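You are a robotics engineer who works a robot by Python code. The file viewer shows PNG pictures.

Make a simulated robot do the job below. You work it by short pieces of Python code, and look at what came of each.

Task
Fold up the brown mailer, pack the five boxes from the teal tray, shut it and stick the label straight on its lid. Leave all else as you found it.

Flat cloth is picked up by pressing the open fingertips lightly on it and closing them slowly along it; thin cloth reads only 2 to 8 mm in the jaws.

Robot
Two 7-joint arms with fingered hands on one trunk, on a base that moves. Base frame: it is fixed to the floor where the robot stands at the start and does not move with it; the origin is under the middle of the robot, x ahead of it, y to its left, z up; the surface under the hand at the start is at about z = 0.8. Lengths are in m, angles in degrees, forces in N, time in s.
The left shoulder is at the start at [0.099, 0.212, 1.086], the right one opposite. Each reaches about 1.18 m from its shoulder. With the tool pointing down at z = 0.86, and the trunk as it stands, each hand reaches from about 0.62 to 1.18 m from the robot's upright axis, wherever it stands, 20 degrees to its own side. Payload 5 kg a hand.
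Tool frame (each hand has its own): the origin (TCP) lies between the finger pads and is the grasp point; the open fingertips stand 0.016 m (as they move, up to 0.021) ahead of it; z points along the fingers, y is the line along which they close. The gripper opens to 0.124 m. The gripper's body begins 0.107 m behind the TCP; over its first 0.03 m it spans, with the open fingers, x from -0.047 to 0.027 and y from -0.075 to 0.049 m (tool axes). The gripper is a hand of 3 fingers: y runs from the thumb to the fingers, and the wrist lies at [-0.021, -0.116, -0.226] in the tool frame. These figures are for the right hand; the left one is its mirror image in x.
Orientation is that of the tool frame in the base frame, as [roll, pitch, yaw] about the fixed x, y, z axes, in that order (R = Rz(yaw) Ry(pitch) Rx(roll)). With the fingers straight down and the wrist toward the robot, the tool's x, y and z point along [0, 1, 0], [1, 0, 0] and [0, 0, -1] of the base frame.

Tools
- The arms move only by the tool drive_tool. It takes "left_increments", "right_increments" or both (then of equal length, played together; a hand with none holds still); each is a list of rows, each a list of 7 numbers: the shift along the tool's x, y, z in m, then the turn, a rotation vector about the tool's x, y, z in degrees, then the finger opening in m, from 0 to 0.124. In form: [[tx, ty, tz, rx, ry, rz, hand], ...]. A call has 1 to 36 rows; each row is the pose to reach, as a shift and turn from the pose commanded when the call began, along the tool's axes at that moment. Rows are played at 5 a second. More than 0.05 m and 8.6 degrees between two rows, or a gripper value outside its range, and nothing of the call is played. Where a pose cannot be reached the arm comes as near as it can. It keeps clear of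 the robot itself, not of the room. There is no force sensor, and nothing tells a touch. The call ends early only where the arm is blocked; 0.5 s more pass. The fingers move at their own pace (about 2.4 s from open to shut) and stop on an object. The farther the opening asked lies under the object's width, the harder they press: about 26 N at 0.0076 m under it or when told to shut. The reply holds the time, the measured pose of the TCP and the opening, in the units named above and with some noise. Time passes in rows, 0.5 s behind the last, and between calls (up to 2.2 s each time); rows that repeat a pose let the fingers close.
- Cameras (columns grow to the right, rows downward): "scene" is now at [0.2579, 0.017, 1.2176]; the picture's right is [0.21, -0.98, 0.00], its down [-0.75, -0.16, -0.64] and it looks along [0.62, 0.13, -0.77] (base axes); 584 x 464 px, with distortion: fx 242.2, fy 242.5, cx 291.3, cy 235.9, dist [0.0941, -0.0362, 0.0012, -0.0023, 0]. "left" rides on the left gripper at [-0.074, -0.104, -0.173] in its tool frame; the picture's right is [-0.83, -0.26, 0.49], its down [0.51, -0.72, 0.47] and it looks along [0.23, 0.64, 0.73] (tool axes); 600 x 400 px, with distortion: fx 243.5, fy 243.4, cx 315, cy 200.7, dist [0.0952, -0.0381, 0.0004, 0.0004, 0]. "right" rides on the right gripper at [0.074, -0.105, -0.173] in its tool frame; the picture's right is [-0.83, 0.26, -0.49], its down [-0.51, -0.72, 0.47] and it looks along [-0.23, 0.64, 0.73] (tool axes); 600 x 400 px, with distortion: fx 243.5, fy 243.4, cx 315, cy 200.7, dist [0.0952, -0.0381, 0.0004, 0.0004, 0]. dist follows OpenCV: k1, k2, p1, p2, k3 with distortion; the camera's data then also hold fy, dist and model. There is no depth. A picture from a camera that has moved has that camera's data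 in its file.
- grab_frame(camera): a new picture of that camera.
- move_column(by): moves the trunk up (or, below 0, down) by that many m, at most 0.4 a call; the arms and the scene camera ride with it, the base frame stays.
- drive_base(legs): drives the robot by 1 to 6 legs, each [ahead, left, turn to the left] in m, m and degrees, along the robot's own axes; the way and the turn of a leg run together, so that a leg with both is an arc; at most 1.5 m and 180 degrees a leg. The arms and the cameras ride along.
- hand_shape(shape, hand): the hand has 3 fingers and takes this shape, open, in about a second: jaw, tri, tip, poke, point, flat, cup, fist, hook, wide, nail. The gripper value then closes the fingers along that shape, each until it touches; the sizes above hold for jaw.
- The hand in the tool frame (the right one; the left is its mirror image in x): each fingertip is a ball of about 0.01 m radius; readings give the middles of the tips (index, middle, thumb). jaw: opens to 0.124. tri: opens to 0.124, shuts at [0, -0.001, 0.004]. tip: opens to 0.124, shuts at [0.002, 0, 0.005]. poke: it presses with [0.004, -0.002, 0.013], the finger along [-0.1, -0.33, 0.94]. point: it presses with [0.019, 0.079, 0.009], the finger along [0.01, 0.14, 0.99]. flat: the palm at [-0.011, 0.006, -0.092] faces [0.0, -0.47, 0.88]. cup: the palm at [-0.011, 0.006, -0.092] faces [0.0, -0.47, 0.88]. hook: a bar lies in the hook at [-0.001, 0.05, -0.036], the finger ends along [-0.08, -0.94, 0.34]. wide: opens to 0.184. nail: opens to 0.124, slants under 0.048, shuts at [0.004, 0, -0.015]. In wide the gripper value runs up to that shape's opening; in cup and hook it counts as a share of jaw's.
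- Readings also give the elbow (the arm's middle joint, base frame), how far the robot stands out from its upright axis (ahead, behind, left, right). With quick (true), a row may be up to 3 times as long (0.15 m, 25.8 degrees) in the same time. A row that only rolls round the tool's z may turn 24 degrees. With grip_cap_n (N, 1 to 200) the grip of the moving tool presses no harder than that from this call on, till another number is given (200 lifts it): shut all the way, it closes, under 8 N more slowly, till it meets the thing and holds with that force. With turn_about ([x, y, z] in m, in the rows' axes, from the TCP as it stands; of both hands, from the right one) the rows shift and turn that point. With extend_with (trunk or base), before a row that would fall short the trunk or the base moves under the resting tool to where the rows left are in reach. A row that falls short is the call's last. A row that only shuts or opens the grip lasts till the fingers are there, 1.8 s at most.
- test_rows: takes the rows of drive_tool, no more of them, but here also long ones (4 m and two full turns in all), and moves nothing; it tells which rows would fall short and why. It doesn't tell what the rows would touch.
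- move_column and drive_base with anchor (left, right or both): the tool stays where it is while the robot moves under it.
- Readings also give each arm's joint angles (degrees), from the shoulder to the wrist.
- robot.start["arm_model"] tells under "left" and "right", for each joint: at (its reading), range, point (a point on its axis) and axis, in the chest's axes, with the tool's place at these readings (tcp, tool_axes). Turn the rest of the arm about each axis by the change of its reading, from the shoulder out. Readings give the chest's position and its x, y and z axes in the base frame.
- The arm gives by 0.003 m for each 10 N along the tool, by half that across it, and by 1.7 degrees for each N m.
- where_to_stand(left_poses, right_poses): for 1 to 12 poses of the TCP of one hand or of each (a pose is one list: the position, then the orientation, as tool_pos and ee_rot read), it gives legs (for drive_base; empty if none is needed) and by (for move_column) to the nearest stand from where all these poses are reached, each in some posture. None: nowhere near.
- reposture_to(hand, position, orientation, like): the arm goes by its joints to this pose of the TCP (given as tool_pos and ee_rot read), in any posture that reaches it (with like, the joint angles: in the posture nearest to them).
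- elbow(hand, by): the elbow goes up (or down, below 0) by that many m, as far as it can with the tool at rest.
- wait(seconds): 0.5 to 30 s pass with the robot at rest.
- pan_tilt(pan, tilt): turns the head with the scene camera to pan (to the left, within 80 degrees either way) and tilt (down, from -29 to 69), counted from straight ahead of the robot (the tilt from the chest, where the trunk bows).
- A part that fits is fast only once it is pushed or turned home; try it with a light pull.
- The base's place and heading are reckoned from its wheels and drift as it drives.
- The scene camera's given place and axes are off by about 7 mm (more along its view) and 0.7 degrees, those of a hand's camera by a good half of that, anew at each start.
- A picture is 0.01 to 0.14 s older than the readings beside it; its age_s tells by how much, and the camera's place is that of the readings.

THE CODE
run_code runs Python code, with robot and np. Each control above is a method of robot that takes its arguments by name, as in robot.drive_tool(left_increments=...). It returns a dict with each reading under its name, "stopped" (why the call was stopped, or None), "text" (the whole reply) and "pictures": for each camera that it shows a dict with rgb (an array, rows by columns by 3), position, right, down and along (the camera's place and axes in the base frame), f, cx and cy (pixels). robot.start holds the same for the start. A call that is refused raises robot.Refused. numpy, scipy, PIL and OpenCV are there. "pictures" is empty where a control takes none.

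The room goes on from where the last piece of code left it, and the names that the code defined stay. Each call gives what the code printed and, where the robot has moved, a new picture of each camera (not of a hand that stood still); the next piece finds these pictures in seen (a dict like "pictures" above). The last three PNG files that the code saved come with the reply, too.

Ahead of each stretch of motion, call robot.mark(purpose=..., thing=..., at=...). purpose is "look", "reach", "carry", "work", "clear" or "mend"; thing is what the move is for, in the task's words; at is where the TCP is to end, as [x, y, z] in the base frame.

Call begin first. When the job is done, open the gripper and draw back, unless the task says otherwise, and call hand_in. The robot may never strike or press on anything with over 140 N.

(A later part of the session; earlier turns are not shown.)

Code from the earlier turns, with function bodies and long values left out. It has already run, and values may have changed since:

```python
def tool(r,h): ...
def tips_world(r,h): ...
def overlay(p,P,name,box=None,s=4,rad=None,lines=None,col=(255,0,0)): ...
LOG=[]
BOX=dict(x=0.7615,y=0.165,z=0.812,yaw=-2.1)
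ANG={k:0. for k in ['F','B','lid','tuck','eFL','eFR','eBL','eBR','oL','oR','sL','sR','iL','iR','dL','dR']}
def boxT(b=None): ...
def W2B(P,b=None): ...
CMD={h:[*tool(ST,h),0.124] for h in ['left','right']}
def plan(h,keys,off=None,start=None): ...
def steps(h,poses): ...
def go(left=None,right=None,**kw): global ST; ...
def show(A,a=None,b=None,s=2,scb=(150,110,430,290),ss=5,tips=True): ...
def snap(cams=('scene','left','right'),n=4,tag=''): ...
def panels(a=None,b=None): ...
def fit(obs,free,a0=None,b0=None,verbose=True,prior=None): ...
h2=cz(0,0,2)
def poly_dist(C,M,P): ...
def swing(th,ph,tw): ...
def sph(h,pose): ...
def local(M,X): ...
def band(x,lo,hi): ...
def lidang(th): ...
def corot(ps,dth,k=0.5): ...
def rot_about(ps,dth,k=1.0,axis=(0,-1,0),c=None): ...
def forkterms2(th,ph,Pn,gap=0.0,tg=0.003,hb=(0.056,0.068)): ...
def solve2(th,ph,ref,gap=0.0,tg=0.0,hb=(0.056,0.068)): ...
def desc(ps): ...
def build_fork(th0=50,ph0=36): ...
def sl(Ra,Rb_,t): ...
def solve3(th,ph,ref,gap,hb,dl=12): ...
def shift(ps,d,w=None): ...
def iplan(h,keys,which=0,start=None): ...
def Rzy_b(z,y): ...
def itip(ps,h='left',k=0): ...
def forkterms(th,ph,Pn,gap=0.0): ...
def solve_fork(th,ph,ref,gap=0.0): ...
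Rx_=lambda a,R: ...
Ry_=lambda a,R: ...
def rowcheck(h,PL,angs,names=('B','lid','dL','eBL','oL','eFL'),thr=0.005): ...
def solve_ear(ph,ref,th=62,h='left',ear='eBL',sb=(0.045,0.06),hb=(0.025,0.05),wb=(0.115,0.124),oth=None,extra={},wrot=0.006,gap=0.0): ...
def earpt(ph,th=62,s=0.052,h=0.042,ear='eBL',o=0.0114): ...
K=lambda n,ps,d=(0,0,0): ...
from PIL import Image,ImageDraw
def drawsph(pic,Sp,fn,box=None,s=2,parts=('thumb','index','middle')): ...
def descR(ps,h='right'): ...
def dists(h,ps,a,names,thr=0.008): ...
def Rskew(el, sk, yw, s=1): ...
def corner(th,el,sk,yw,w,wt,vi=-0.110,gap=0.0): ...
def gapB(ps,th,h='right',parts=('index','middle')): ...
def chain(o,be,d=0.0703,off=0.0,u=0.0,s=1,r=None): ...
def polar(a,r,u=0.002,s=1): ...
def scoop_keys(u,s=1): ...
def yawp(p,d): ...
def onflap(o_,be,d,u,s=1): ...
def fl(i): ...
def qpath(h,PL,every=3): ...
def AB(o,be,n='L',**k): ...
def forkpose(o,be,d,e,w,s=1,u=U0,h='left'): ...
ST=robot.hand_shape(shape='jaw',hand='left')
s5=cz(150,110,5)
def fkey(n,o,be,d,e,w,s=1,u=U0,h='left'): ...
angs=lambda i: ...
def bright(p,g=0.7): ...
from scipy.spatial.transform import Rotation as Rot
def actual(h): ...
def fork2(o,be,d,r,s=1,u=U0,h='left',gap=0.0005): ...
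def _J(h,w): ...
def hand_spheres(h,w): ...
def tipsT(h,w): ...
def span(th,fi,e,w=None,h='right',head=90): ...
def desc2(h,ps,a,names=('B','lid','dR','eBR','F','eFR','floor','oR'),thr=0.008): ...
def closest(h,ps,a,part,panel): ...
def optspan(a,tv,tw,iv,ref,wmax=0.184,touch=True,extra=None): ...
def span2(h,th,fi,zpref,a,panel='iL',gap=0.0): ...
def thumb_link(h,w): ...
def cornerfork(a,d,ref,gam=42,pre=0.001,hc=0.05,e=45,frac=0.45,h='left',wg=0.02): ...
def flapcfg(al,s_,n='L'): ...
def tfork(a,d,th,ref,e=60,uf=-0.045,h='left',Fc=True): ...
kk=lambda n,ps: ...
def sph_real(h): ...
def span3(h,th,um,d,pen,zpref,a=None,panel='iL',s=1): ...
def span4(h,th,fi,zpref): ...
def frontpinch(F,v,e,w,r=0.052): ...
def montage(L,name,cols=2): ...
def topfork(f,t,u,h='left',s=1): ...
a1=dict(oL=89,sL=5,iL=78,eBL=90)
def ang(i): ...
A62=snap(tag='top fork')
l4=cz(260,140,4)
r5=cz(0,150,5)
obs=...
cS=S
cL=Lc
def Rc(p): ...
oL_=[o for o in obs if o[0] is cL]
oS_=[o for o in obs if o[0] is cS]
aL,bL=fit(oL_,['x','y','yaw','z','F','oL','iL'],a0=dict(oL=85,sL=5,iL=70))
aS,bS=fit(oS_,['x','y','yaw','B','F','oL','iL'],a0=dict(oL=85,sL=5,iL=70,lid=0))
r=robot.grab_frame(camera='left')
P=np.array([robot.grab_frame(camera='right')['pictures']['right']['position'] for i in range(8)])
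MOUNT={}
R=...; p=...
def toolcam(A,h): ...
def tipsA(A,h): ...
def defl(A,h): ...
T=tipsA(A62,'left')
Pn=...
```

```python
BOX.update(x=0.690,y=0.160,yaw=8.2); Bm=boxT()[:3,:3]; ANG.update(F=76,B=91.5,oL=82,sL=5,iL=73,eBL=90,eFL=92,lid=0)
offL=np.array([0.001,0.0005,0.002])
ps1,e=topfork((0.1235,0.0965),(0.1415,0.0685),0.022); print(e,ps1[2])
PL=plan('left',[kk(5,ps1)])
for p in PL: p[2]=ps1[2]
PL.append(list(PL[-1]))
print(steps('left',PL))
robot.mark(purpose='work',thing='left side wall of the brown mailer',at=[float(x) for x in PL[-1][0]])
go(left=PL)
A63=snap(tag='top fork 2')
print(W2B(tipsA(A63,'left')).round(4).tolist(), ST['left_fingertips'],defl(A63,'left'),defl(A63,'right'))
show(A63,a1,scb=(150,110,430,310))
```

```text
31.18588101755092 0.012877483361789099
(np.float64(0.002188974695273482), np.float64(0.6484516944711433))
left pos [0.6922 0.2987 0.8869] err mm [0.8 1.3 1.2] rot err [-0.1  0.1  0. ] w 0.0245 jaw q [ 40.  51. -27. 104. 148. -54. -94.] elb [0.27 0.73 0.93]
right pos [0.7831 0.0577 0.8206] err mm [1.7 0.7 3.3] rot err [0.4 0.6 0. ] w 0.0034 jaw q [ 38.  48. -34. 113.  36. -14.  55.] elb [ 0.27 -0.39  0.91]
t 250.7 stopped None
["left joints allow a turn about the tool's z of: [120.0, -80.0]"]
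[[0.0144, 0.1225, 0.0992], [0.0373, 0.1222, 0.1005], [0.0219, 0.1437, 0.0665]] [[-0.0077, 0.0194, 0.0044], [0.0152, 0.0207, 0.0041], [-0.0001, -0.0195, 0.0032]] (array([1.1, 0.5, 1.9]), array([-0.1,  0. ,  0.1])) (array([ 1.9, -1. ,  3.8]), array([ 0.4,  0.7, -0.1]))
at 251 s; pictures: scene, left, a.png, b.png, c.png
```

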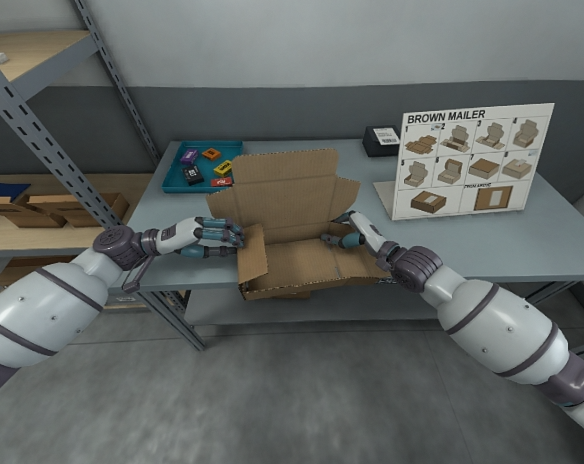

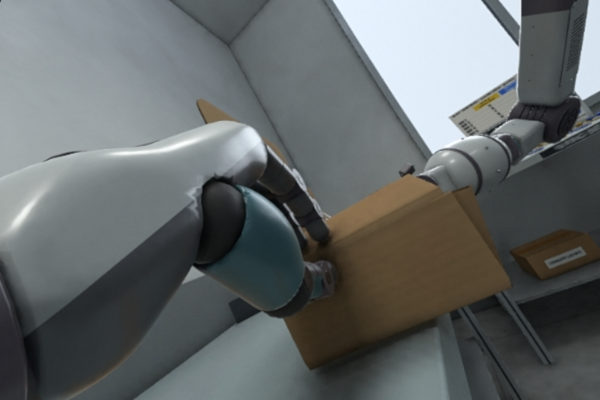

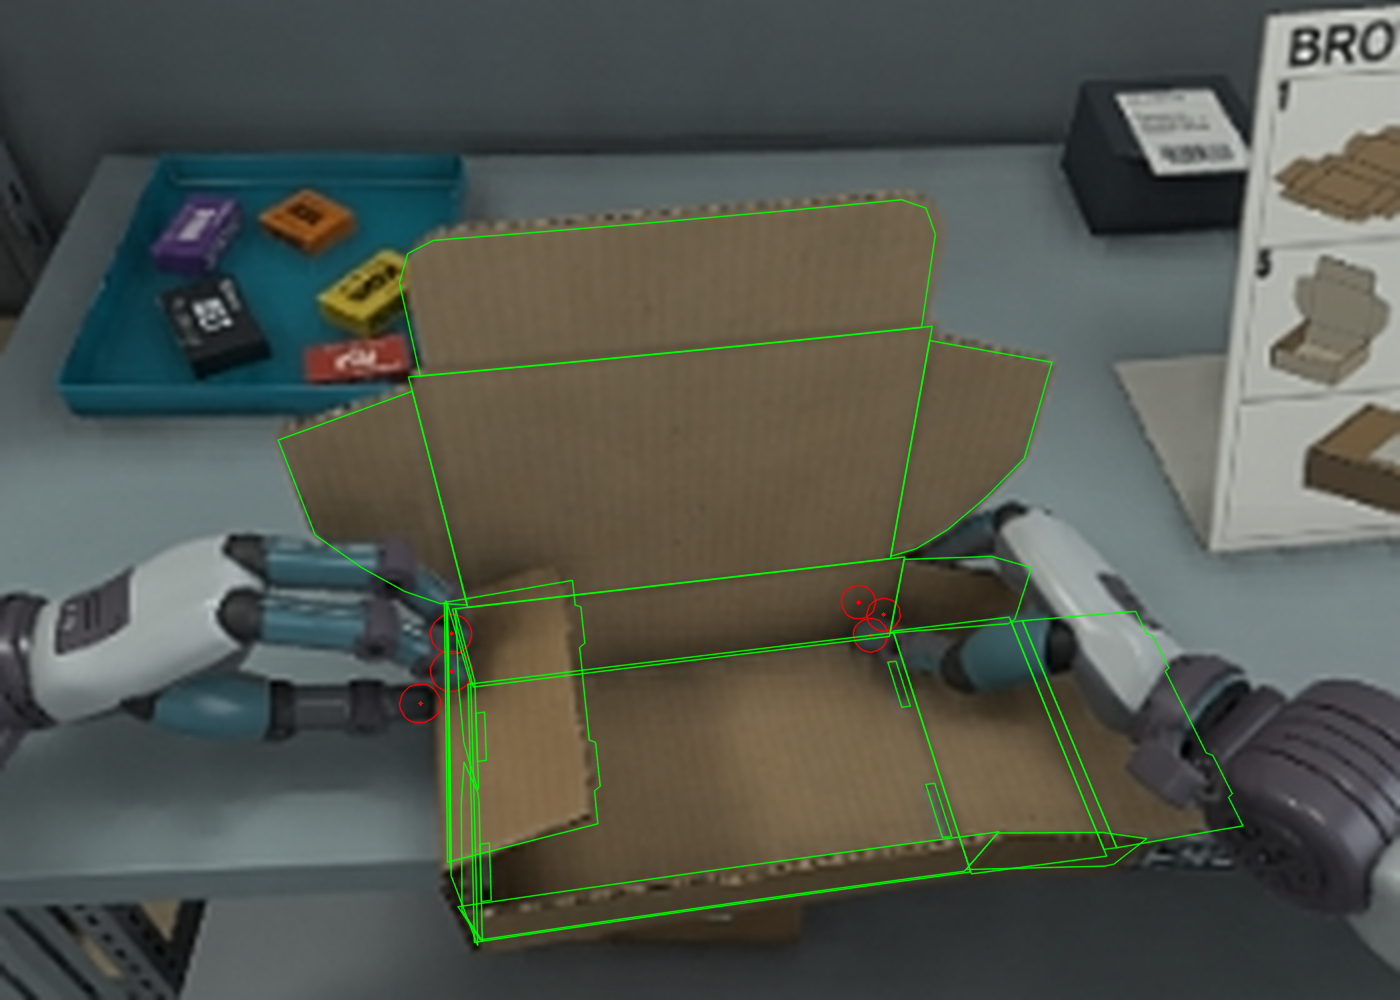

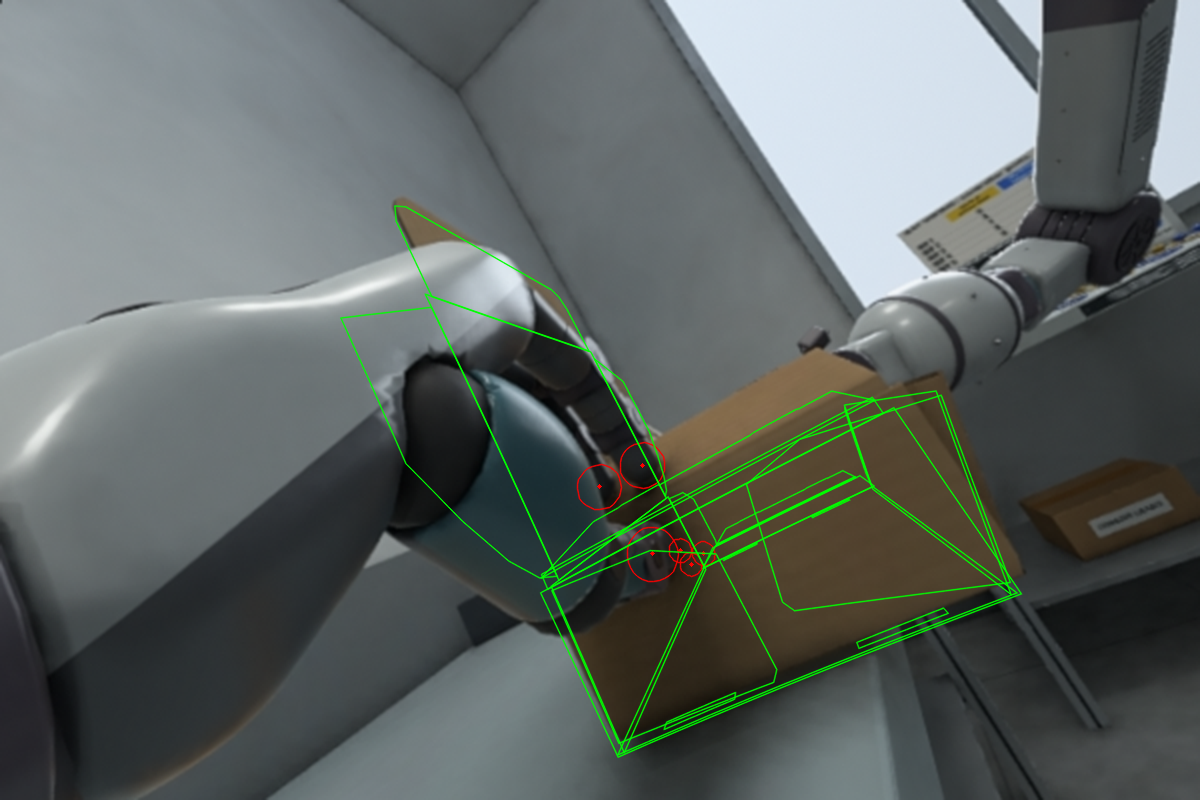

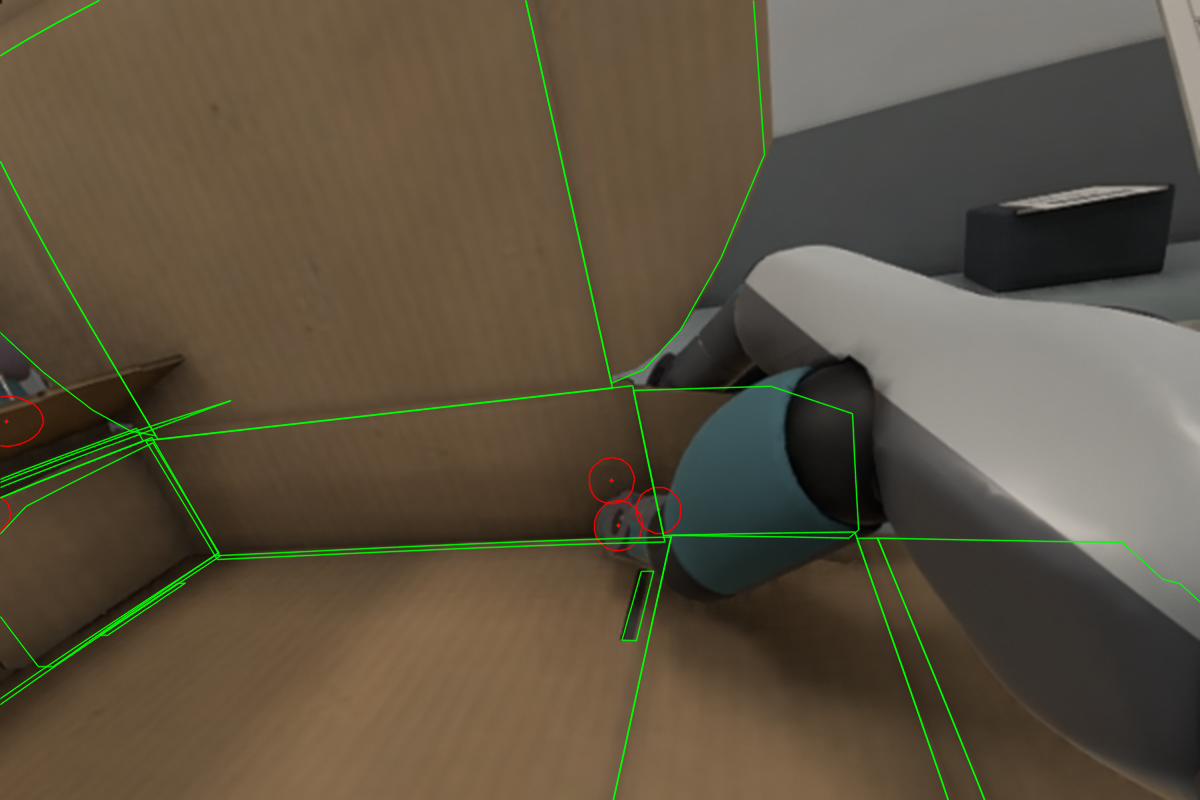

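```python
overlay(A63['scene'],None,'a.png',(150,110,430,310),5)
overlay(A63['left'],None,'b.png',(260,140,540,400),4)
im=overlay(A63['right'],None,None,(0,150,150,400),5); Image.fromarray(np.clip(im*2.2,0,255).astype(np.uint8)).save('c.png')
```

```text
at 251 s; pictures: a.png, b.png, c.png
```

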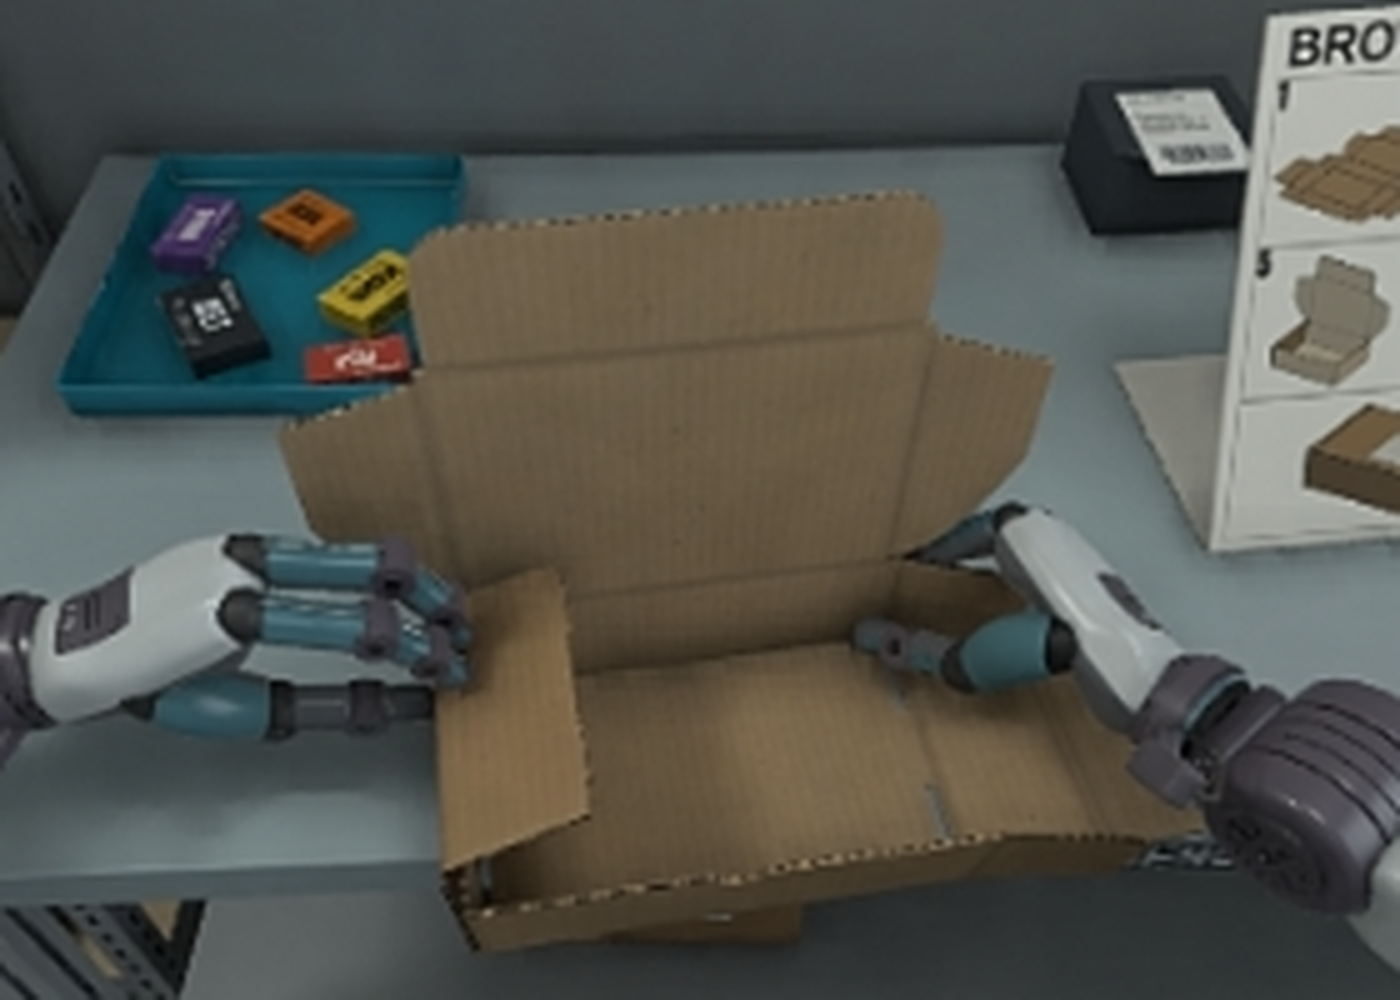

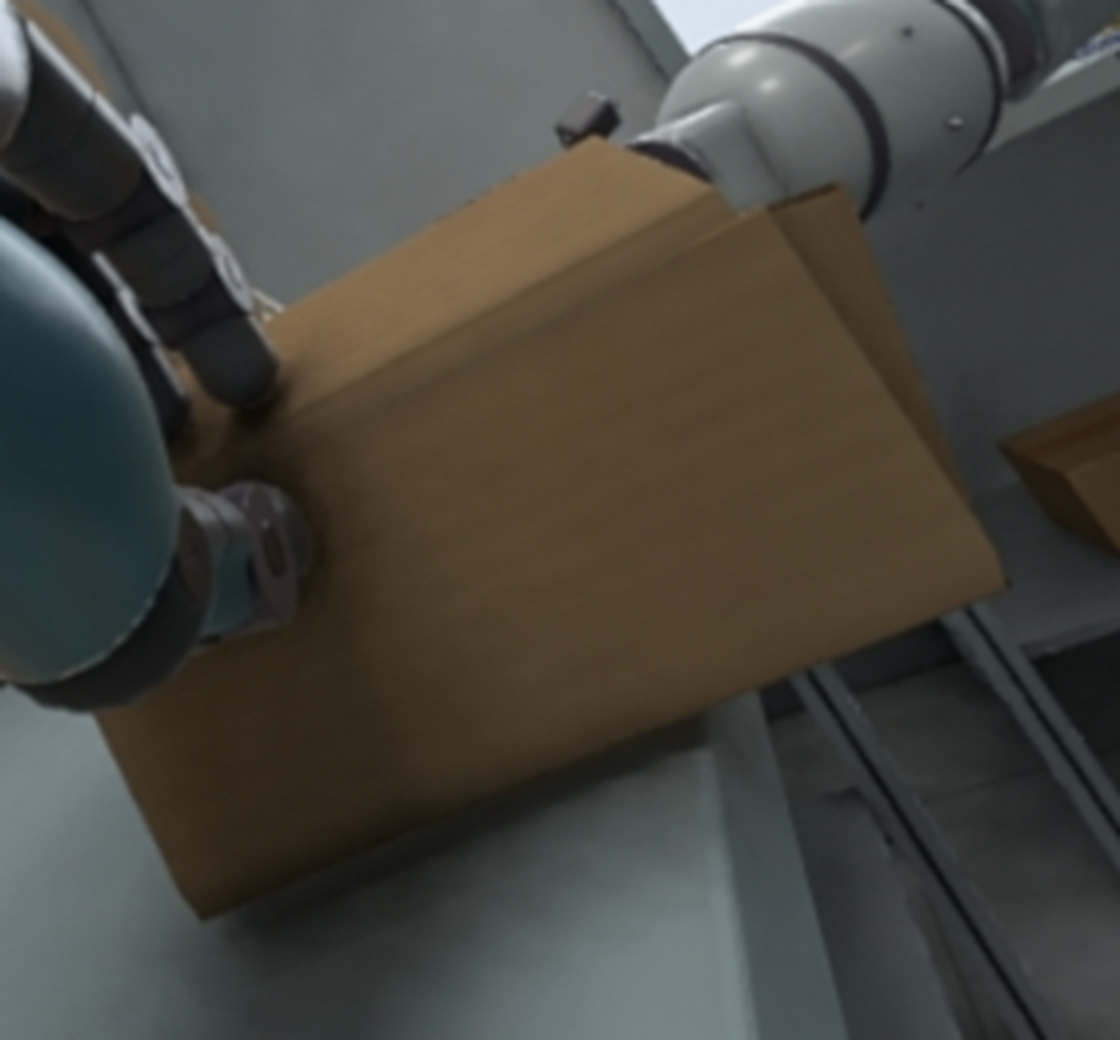

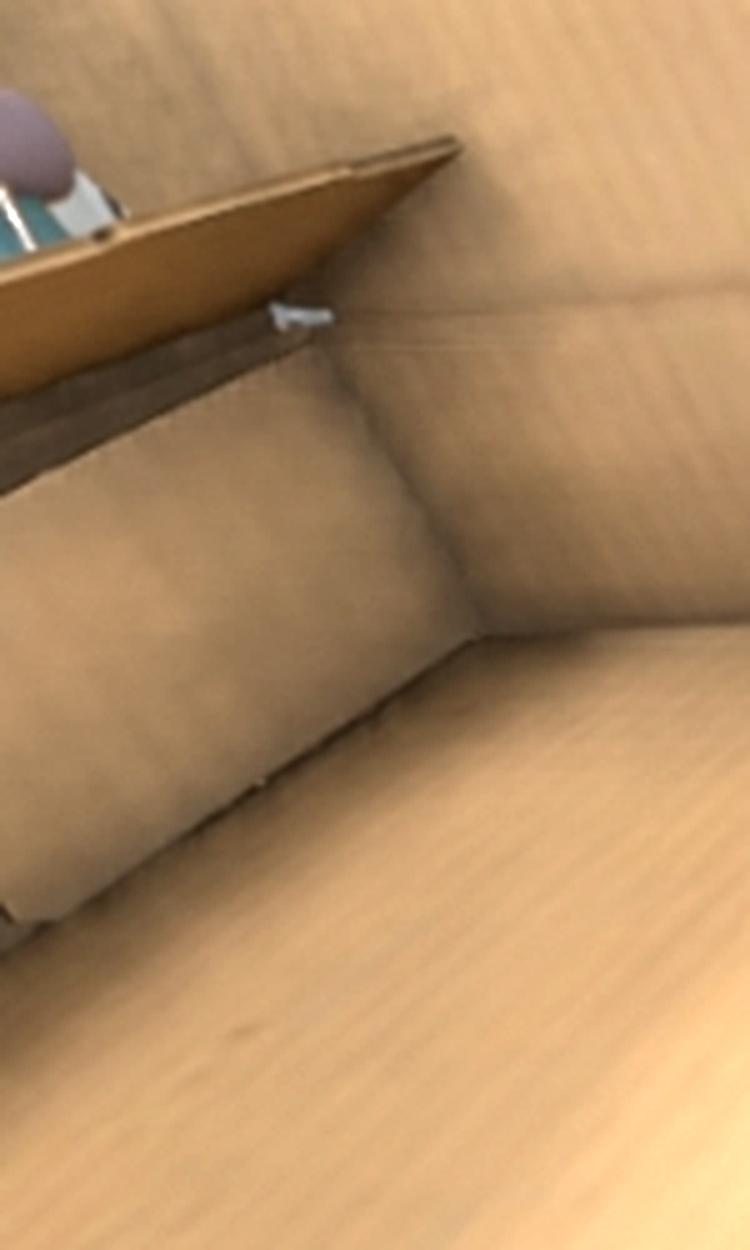

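```python
cS,cL,cR=A63['scene'],A63['left'],A63['right']
oS_=[(cS,'dL',(.286,.181),s5(280,432)),(cS,'dR',(.286,-.181),s5(1054,360)),(cS,'lid',(.315,.118),s5(414,372)),(cS,'lid',(.315,-.118),s5(930,323)),
(cS,'iL',(-.0757,.2793,-.0014),s5(588,818)),(cS,'iL',(.0757,.2793,-.0014),s5(558,567)),(cS,'oL',(-.083,.202,-.0014),s5(443,878)),(cS,'F',(-.155,.1262,-.0014),s5(472,918)),(cS,'floor',(-.0265,-.1225),s5(930,785))]
oL_=[(cL,'oL',(.083,.129,-.0028),l4(202,920)),(cL,'oL',(-.083,.129,-.0028),l4(1008,587)),(cL,'oL',(-.083,.202,-.0028),l4(768,206)),(cL,'sL',(-.079,.209,-.0028),l4(715,190)),(cL,'iL',(-.0757,.2793,-.0028),l4(597,135)),(cL,'F',(-.155,.1262,-.0028),l4(843,183)),
(cL,'oL',((.083,.129,-.0028),(.083,.202,-.0028)),l4(95,715))]
oR_=[(cR,'iL',(.0757,.2793,-.0014),r5(460,145)),(cR,'floor',(.0804,.1248),r5(483,633)),(cR,'floor',(.0265,-.1225),h2(628,640)),(cR,'floor',(.06,-.1225),h2(645,571))]
a,b=fit(oS_+oL_+oR_,['x','y','yaw','z','roll','pitch','B','F','oL','iL'],a0=dict(oL=85,sL=5,iL=70))
T=tipsA(A63,'left'); Pn=panels(a,b); print(W2B(T,b).round(4).tolist(),[ (poly_dist(T,*Pn[n])).round(4) for n in ('oL','iL')])
aL,bL=fit(oL_,['x','y','z','yaw','F','oL','iL'],a0=a,b0=b); Pn=panels(aL,bL); print(W2B(T,bL).round(4).tolist(),[ (poly_dist(T,*Pn[n])).round(4) for n in ('oL','iL')])
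show(A63,a,b,scb=(150,110,430,310))
```

```text
{'x': (np.float64(0.6873), np.float64(0.8)), 'y': (np.float64(0.1592), np.float64(0.7)), 'yaw': (np.float64(9.4831), np.float64(0.4)), 'z': (np.float64(0.8057), np.float64(0.9)), 'roll': (np.float64(1.522), np.float64(0.4)), 'pitch': (np.float64(-0.4844), np.float64(0.3)), 'B': (np.float64(90.7), np.float64(0.5)), 'F': (np.float64(77.8), np.float64(0.7)), 'oL': (np.float64(86.4), np.float64(0.9)), 'iL': (np.float64(67.7), np.float64(1.3))}
res [0.3 0.7 0.8 2.3 1.6 1.4 1.2 2.  0.4 1.6 2.5 1.3 1.7 0.7 0.9 0.4 0.5 3.1 0.1 0.5]
[[0.0207, 0.125, 0.0928], [0.0436, 0.1241, 0.0939], [0.0284, 0.1451, 0.0595]] [array([0.0216, 0.0229, 0.0108]), array([0.0089, 0.0097, 0.0208])]
{'x': (np.float64(0.687), np.float64(1.4)), 'y': (np.float64(0.1578), np.float64(1.3)), 'z': (np.float64(0.8056), np.float64(0.5)), 'yaw': (np.float64(8.911), np.float64(0.8)), 'F': (np.float64(77.3), np.float64(0.7)), 'oL': (np.float64(84.4), np.float64(1.9)), 'iL': (np.float64(69.3), np.float64(2.2))}
res [1.5 1.  2.  1.5 0.4 0.4 0.1]
[[0.02, 0.1266, 0.0928], [0.0429, 0.126, 0.0939], [0.0275, 0.1468, 0.0595]] [array([0.0222, 0.0235, 0.0103]), array([0.0087, 0.0095, 0.0201])]
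at 251 s; pictures: a.png, b.png, c.png
```

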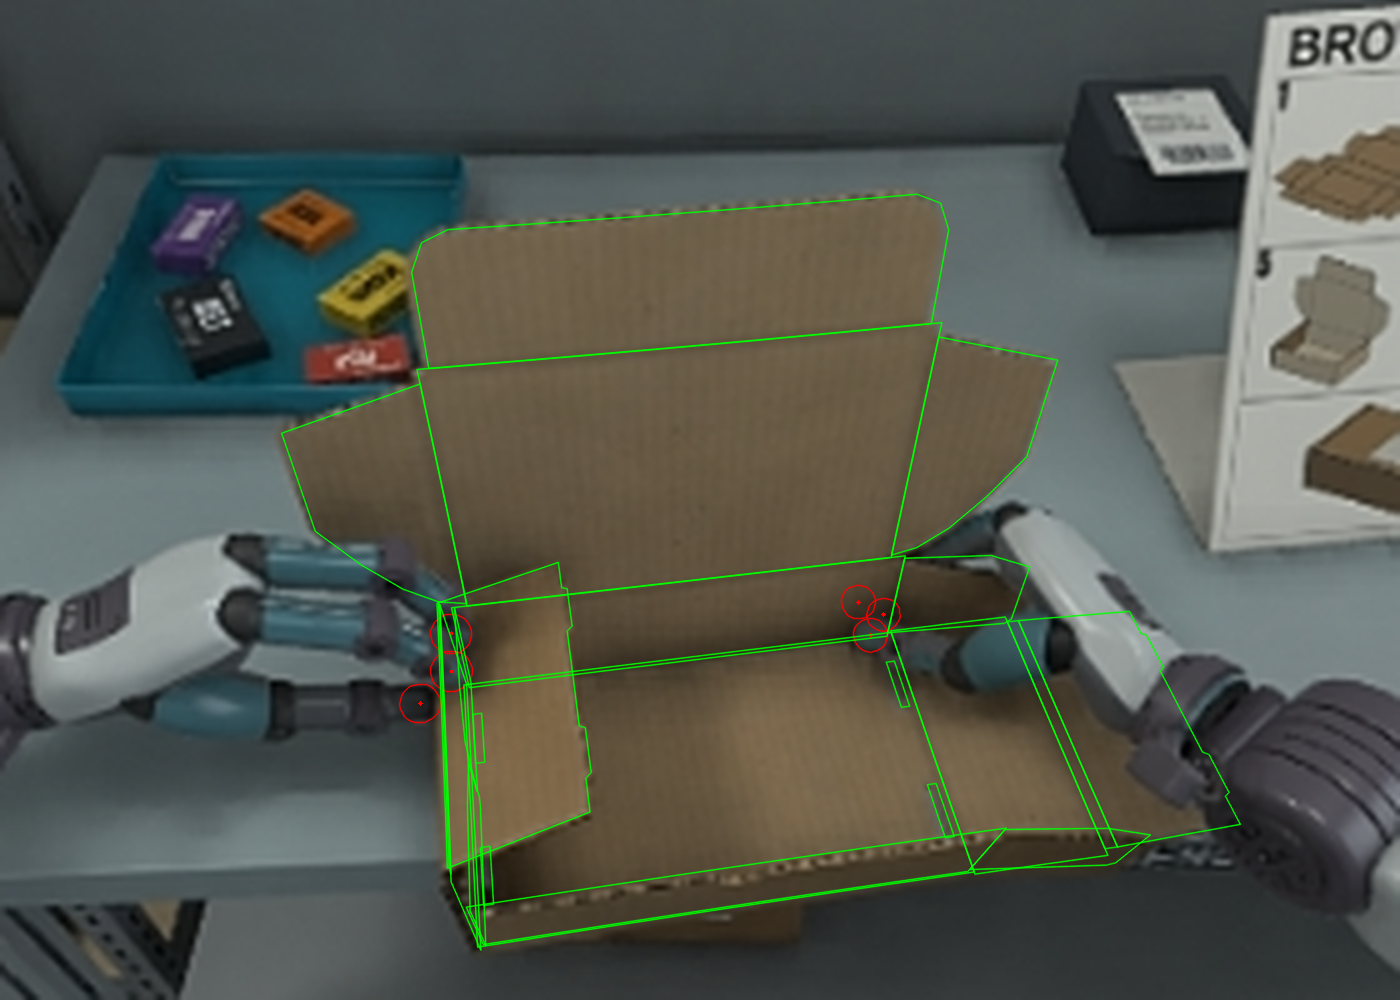

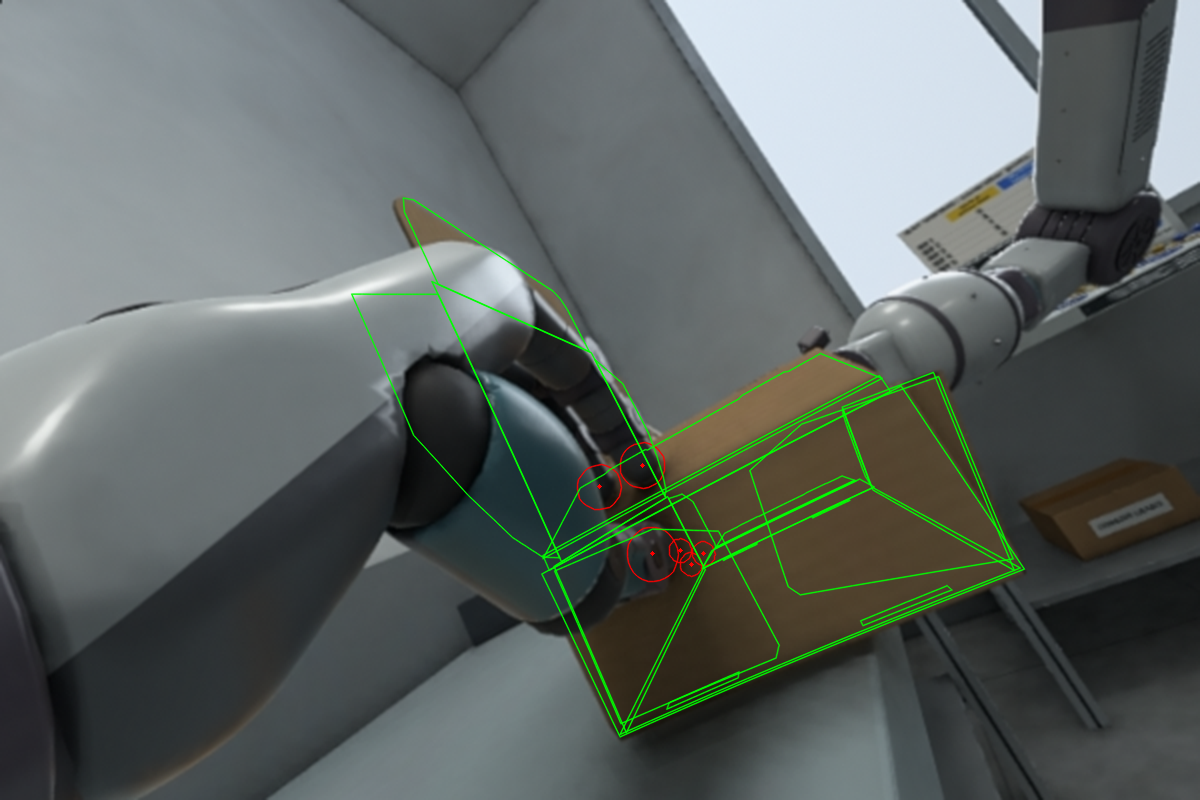

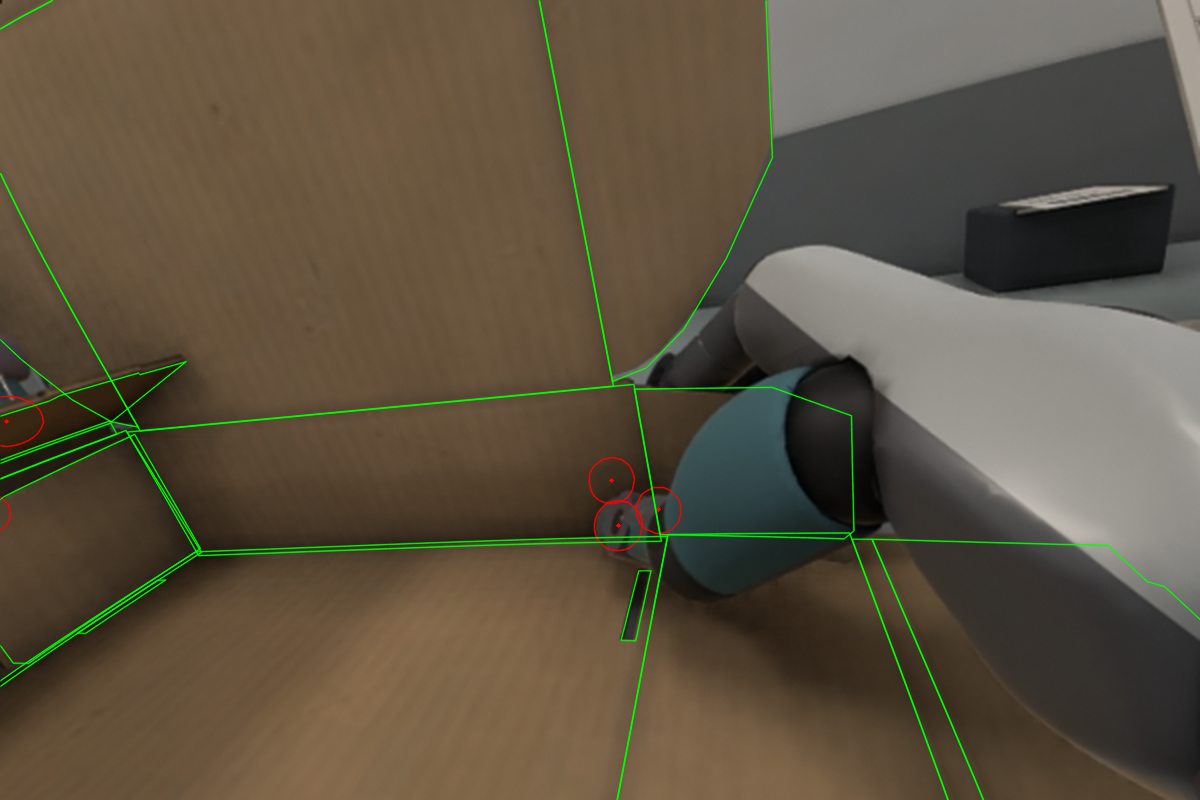

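```python
BOX.update(x=0.6873,y=0.159,yaw=9.3); Bm=boxT()[:3,:3]; ANG.update(F=77,B=91,oL=90,sL=15,iL=70)
def nudge(h,keys):
    """keys (n, box-frame shift from the pose commanded now)"""
    p0,R0,w0=CMD[h]; return plan(h,[(n,p0+Bm@np.array(d,float),None,None) for n,d in keys])
PL=nudge('left',[(4,(0,-0.002,-0.009)),(3,(0,-0.0045,-0.014))])
robot.mark(purpose='work',thing='left side wall of the brown mailer',at=[float(x) for x in PL[-1][0]])
go(left=PL)
A64=snap(tag='top press')
print(W2B(tipsA(A64,'left')).round(4).tolist(), ST['left_fingertips'],defl(A64,'left'),defl(A64,'right'))
show(A64,scb=(150,110,430,310))
```

```text
left pos [0.6928 0.2972 0.8762] err mm [0.7 4.2 4.5] rot err [-0.1 -0.  -0. ] w 0.0236 jaw q [ 38.  48. -24. 103. 144. -56. -93.] elb [0.27 0.71 0.91]
right pos [0.7829 0.0575 0.8204] err mm [1.5 0.5 3.1] rot err [ 0.2  0.4 -0. ] w 0.0042 jaw q [ 38.  48. -35. 113.  36. -13.  54.] elb [ 0.27 -0.39  0.91]
t 252.5 stopped None
["left joints allow a turn about the tool's z of: [120.0, -80.0]"]
[[0.0194, 0.1218, 0.0889], [0.0425, 0.121, 0.0905], [0.0274, 0.1423, 0.0591]] [[-0.0073, 0.0203, 0.0042], [0.0158, 0.0219, 0.0037], [0.0004, -0.0159, 0.002]] (array([0.5, 4.3, 4.7]), array([-0. , -0. ,  0.2])) (array([ 1.6, -1.2,  3.6]), array([0.2, 0.5, 0. ]))
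at 253 s; pictures: scene, left, a.png, b.png, c.png
```

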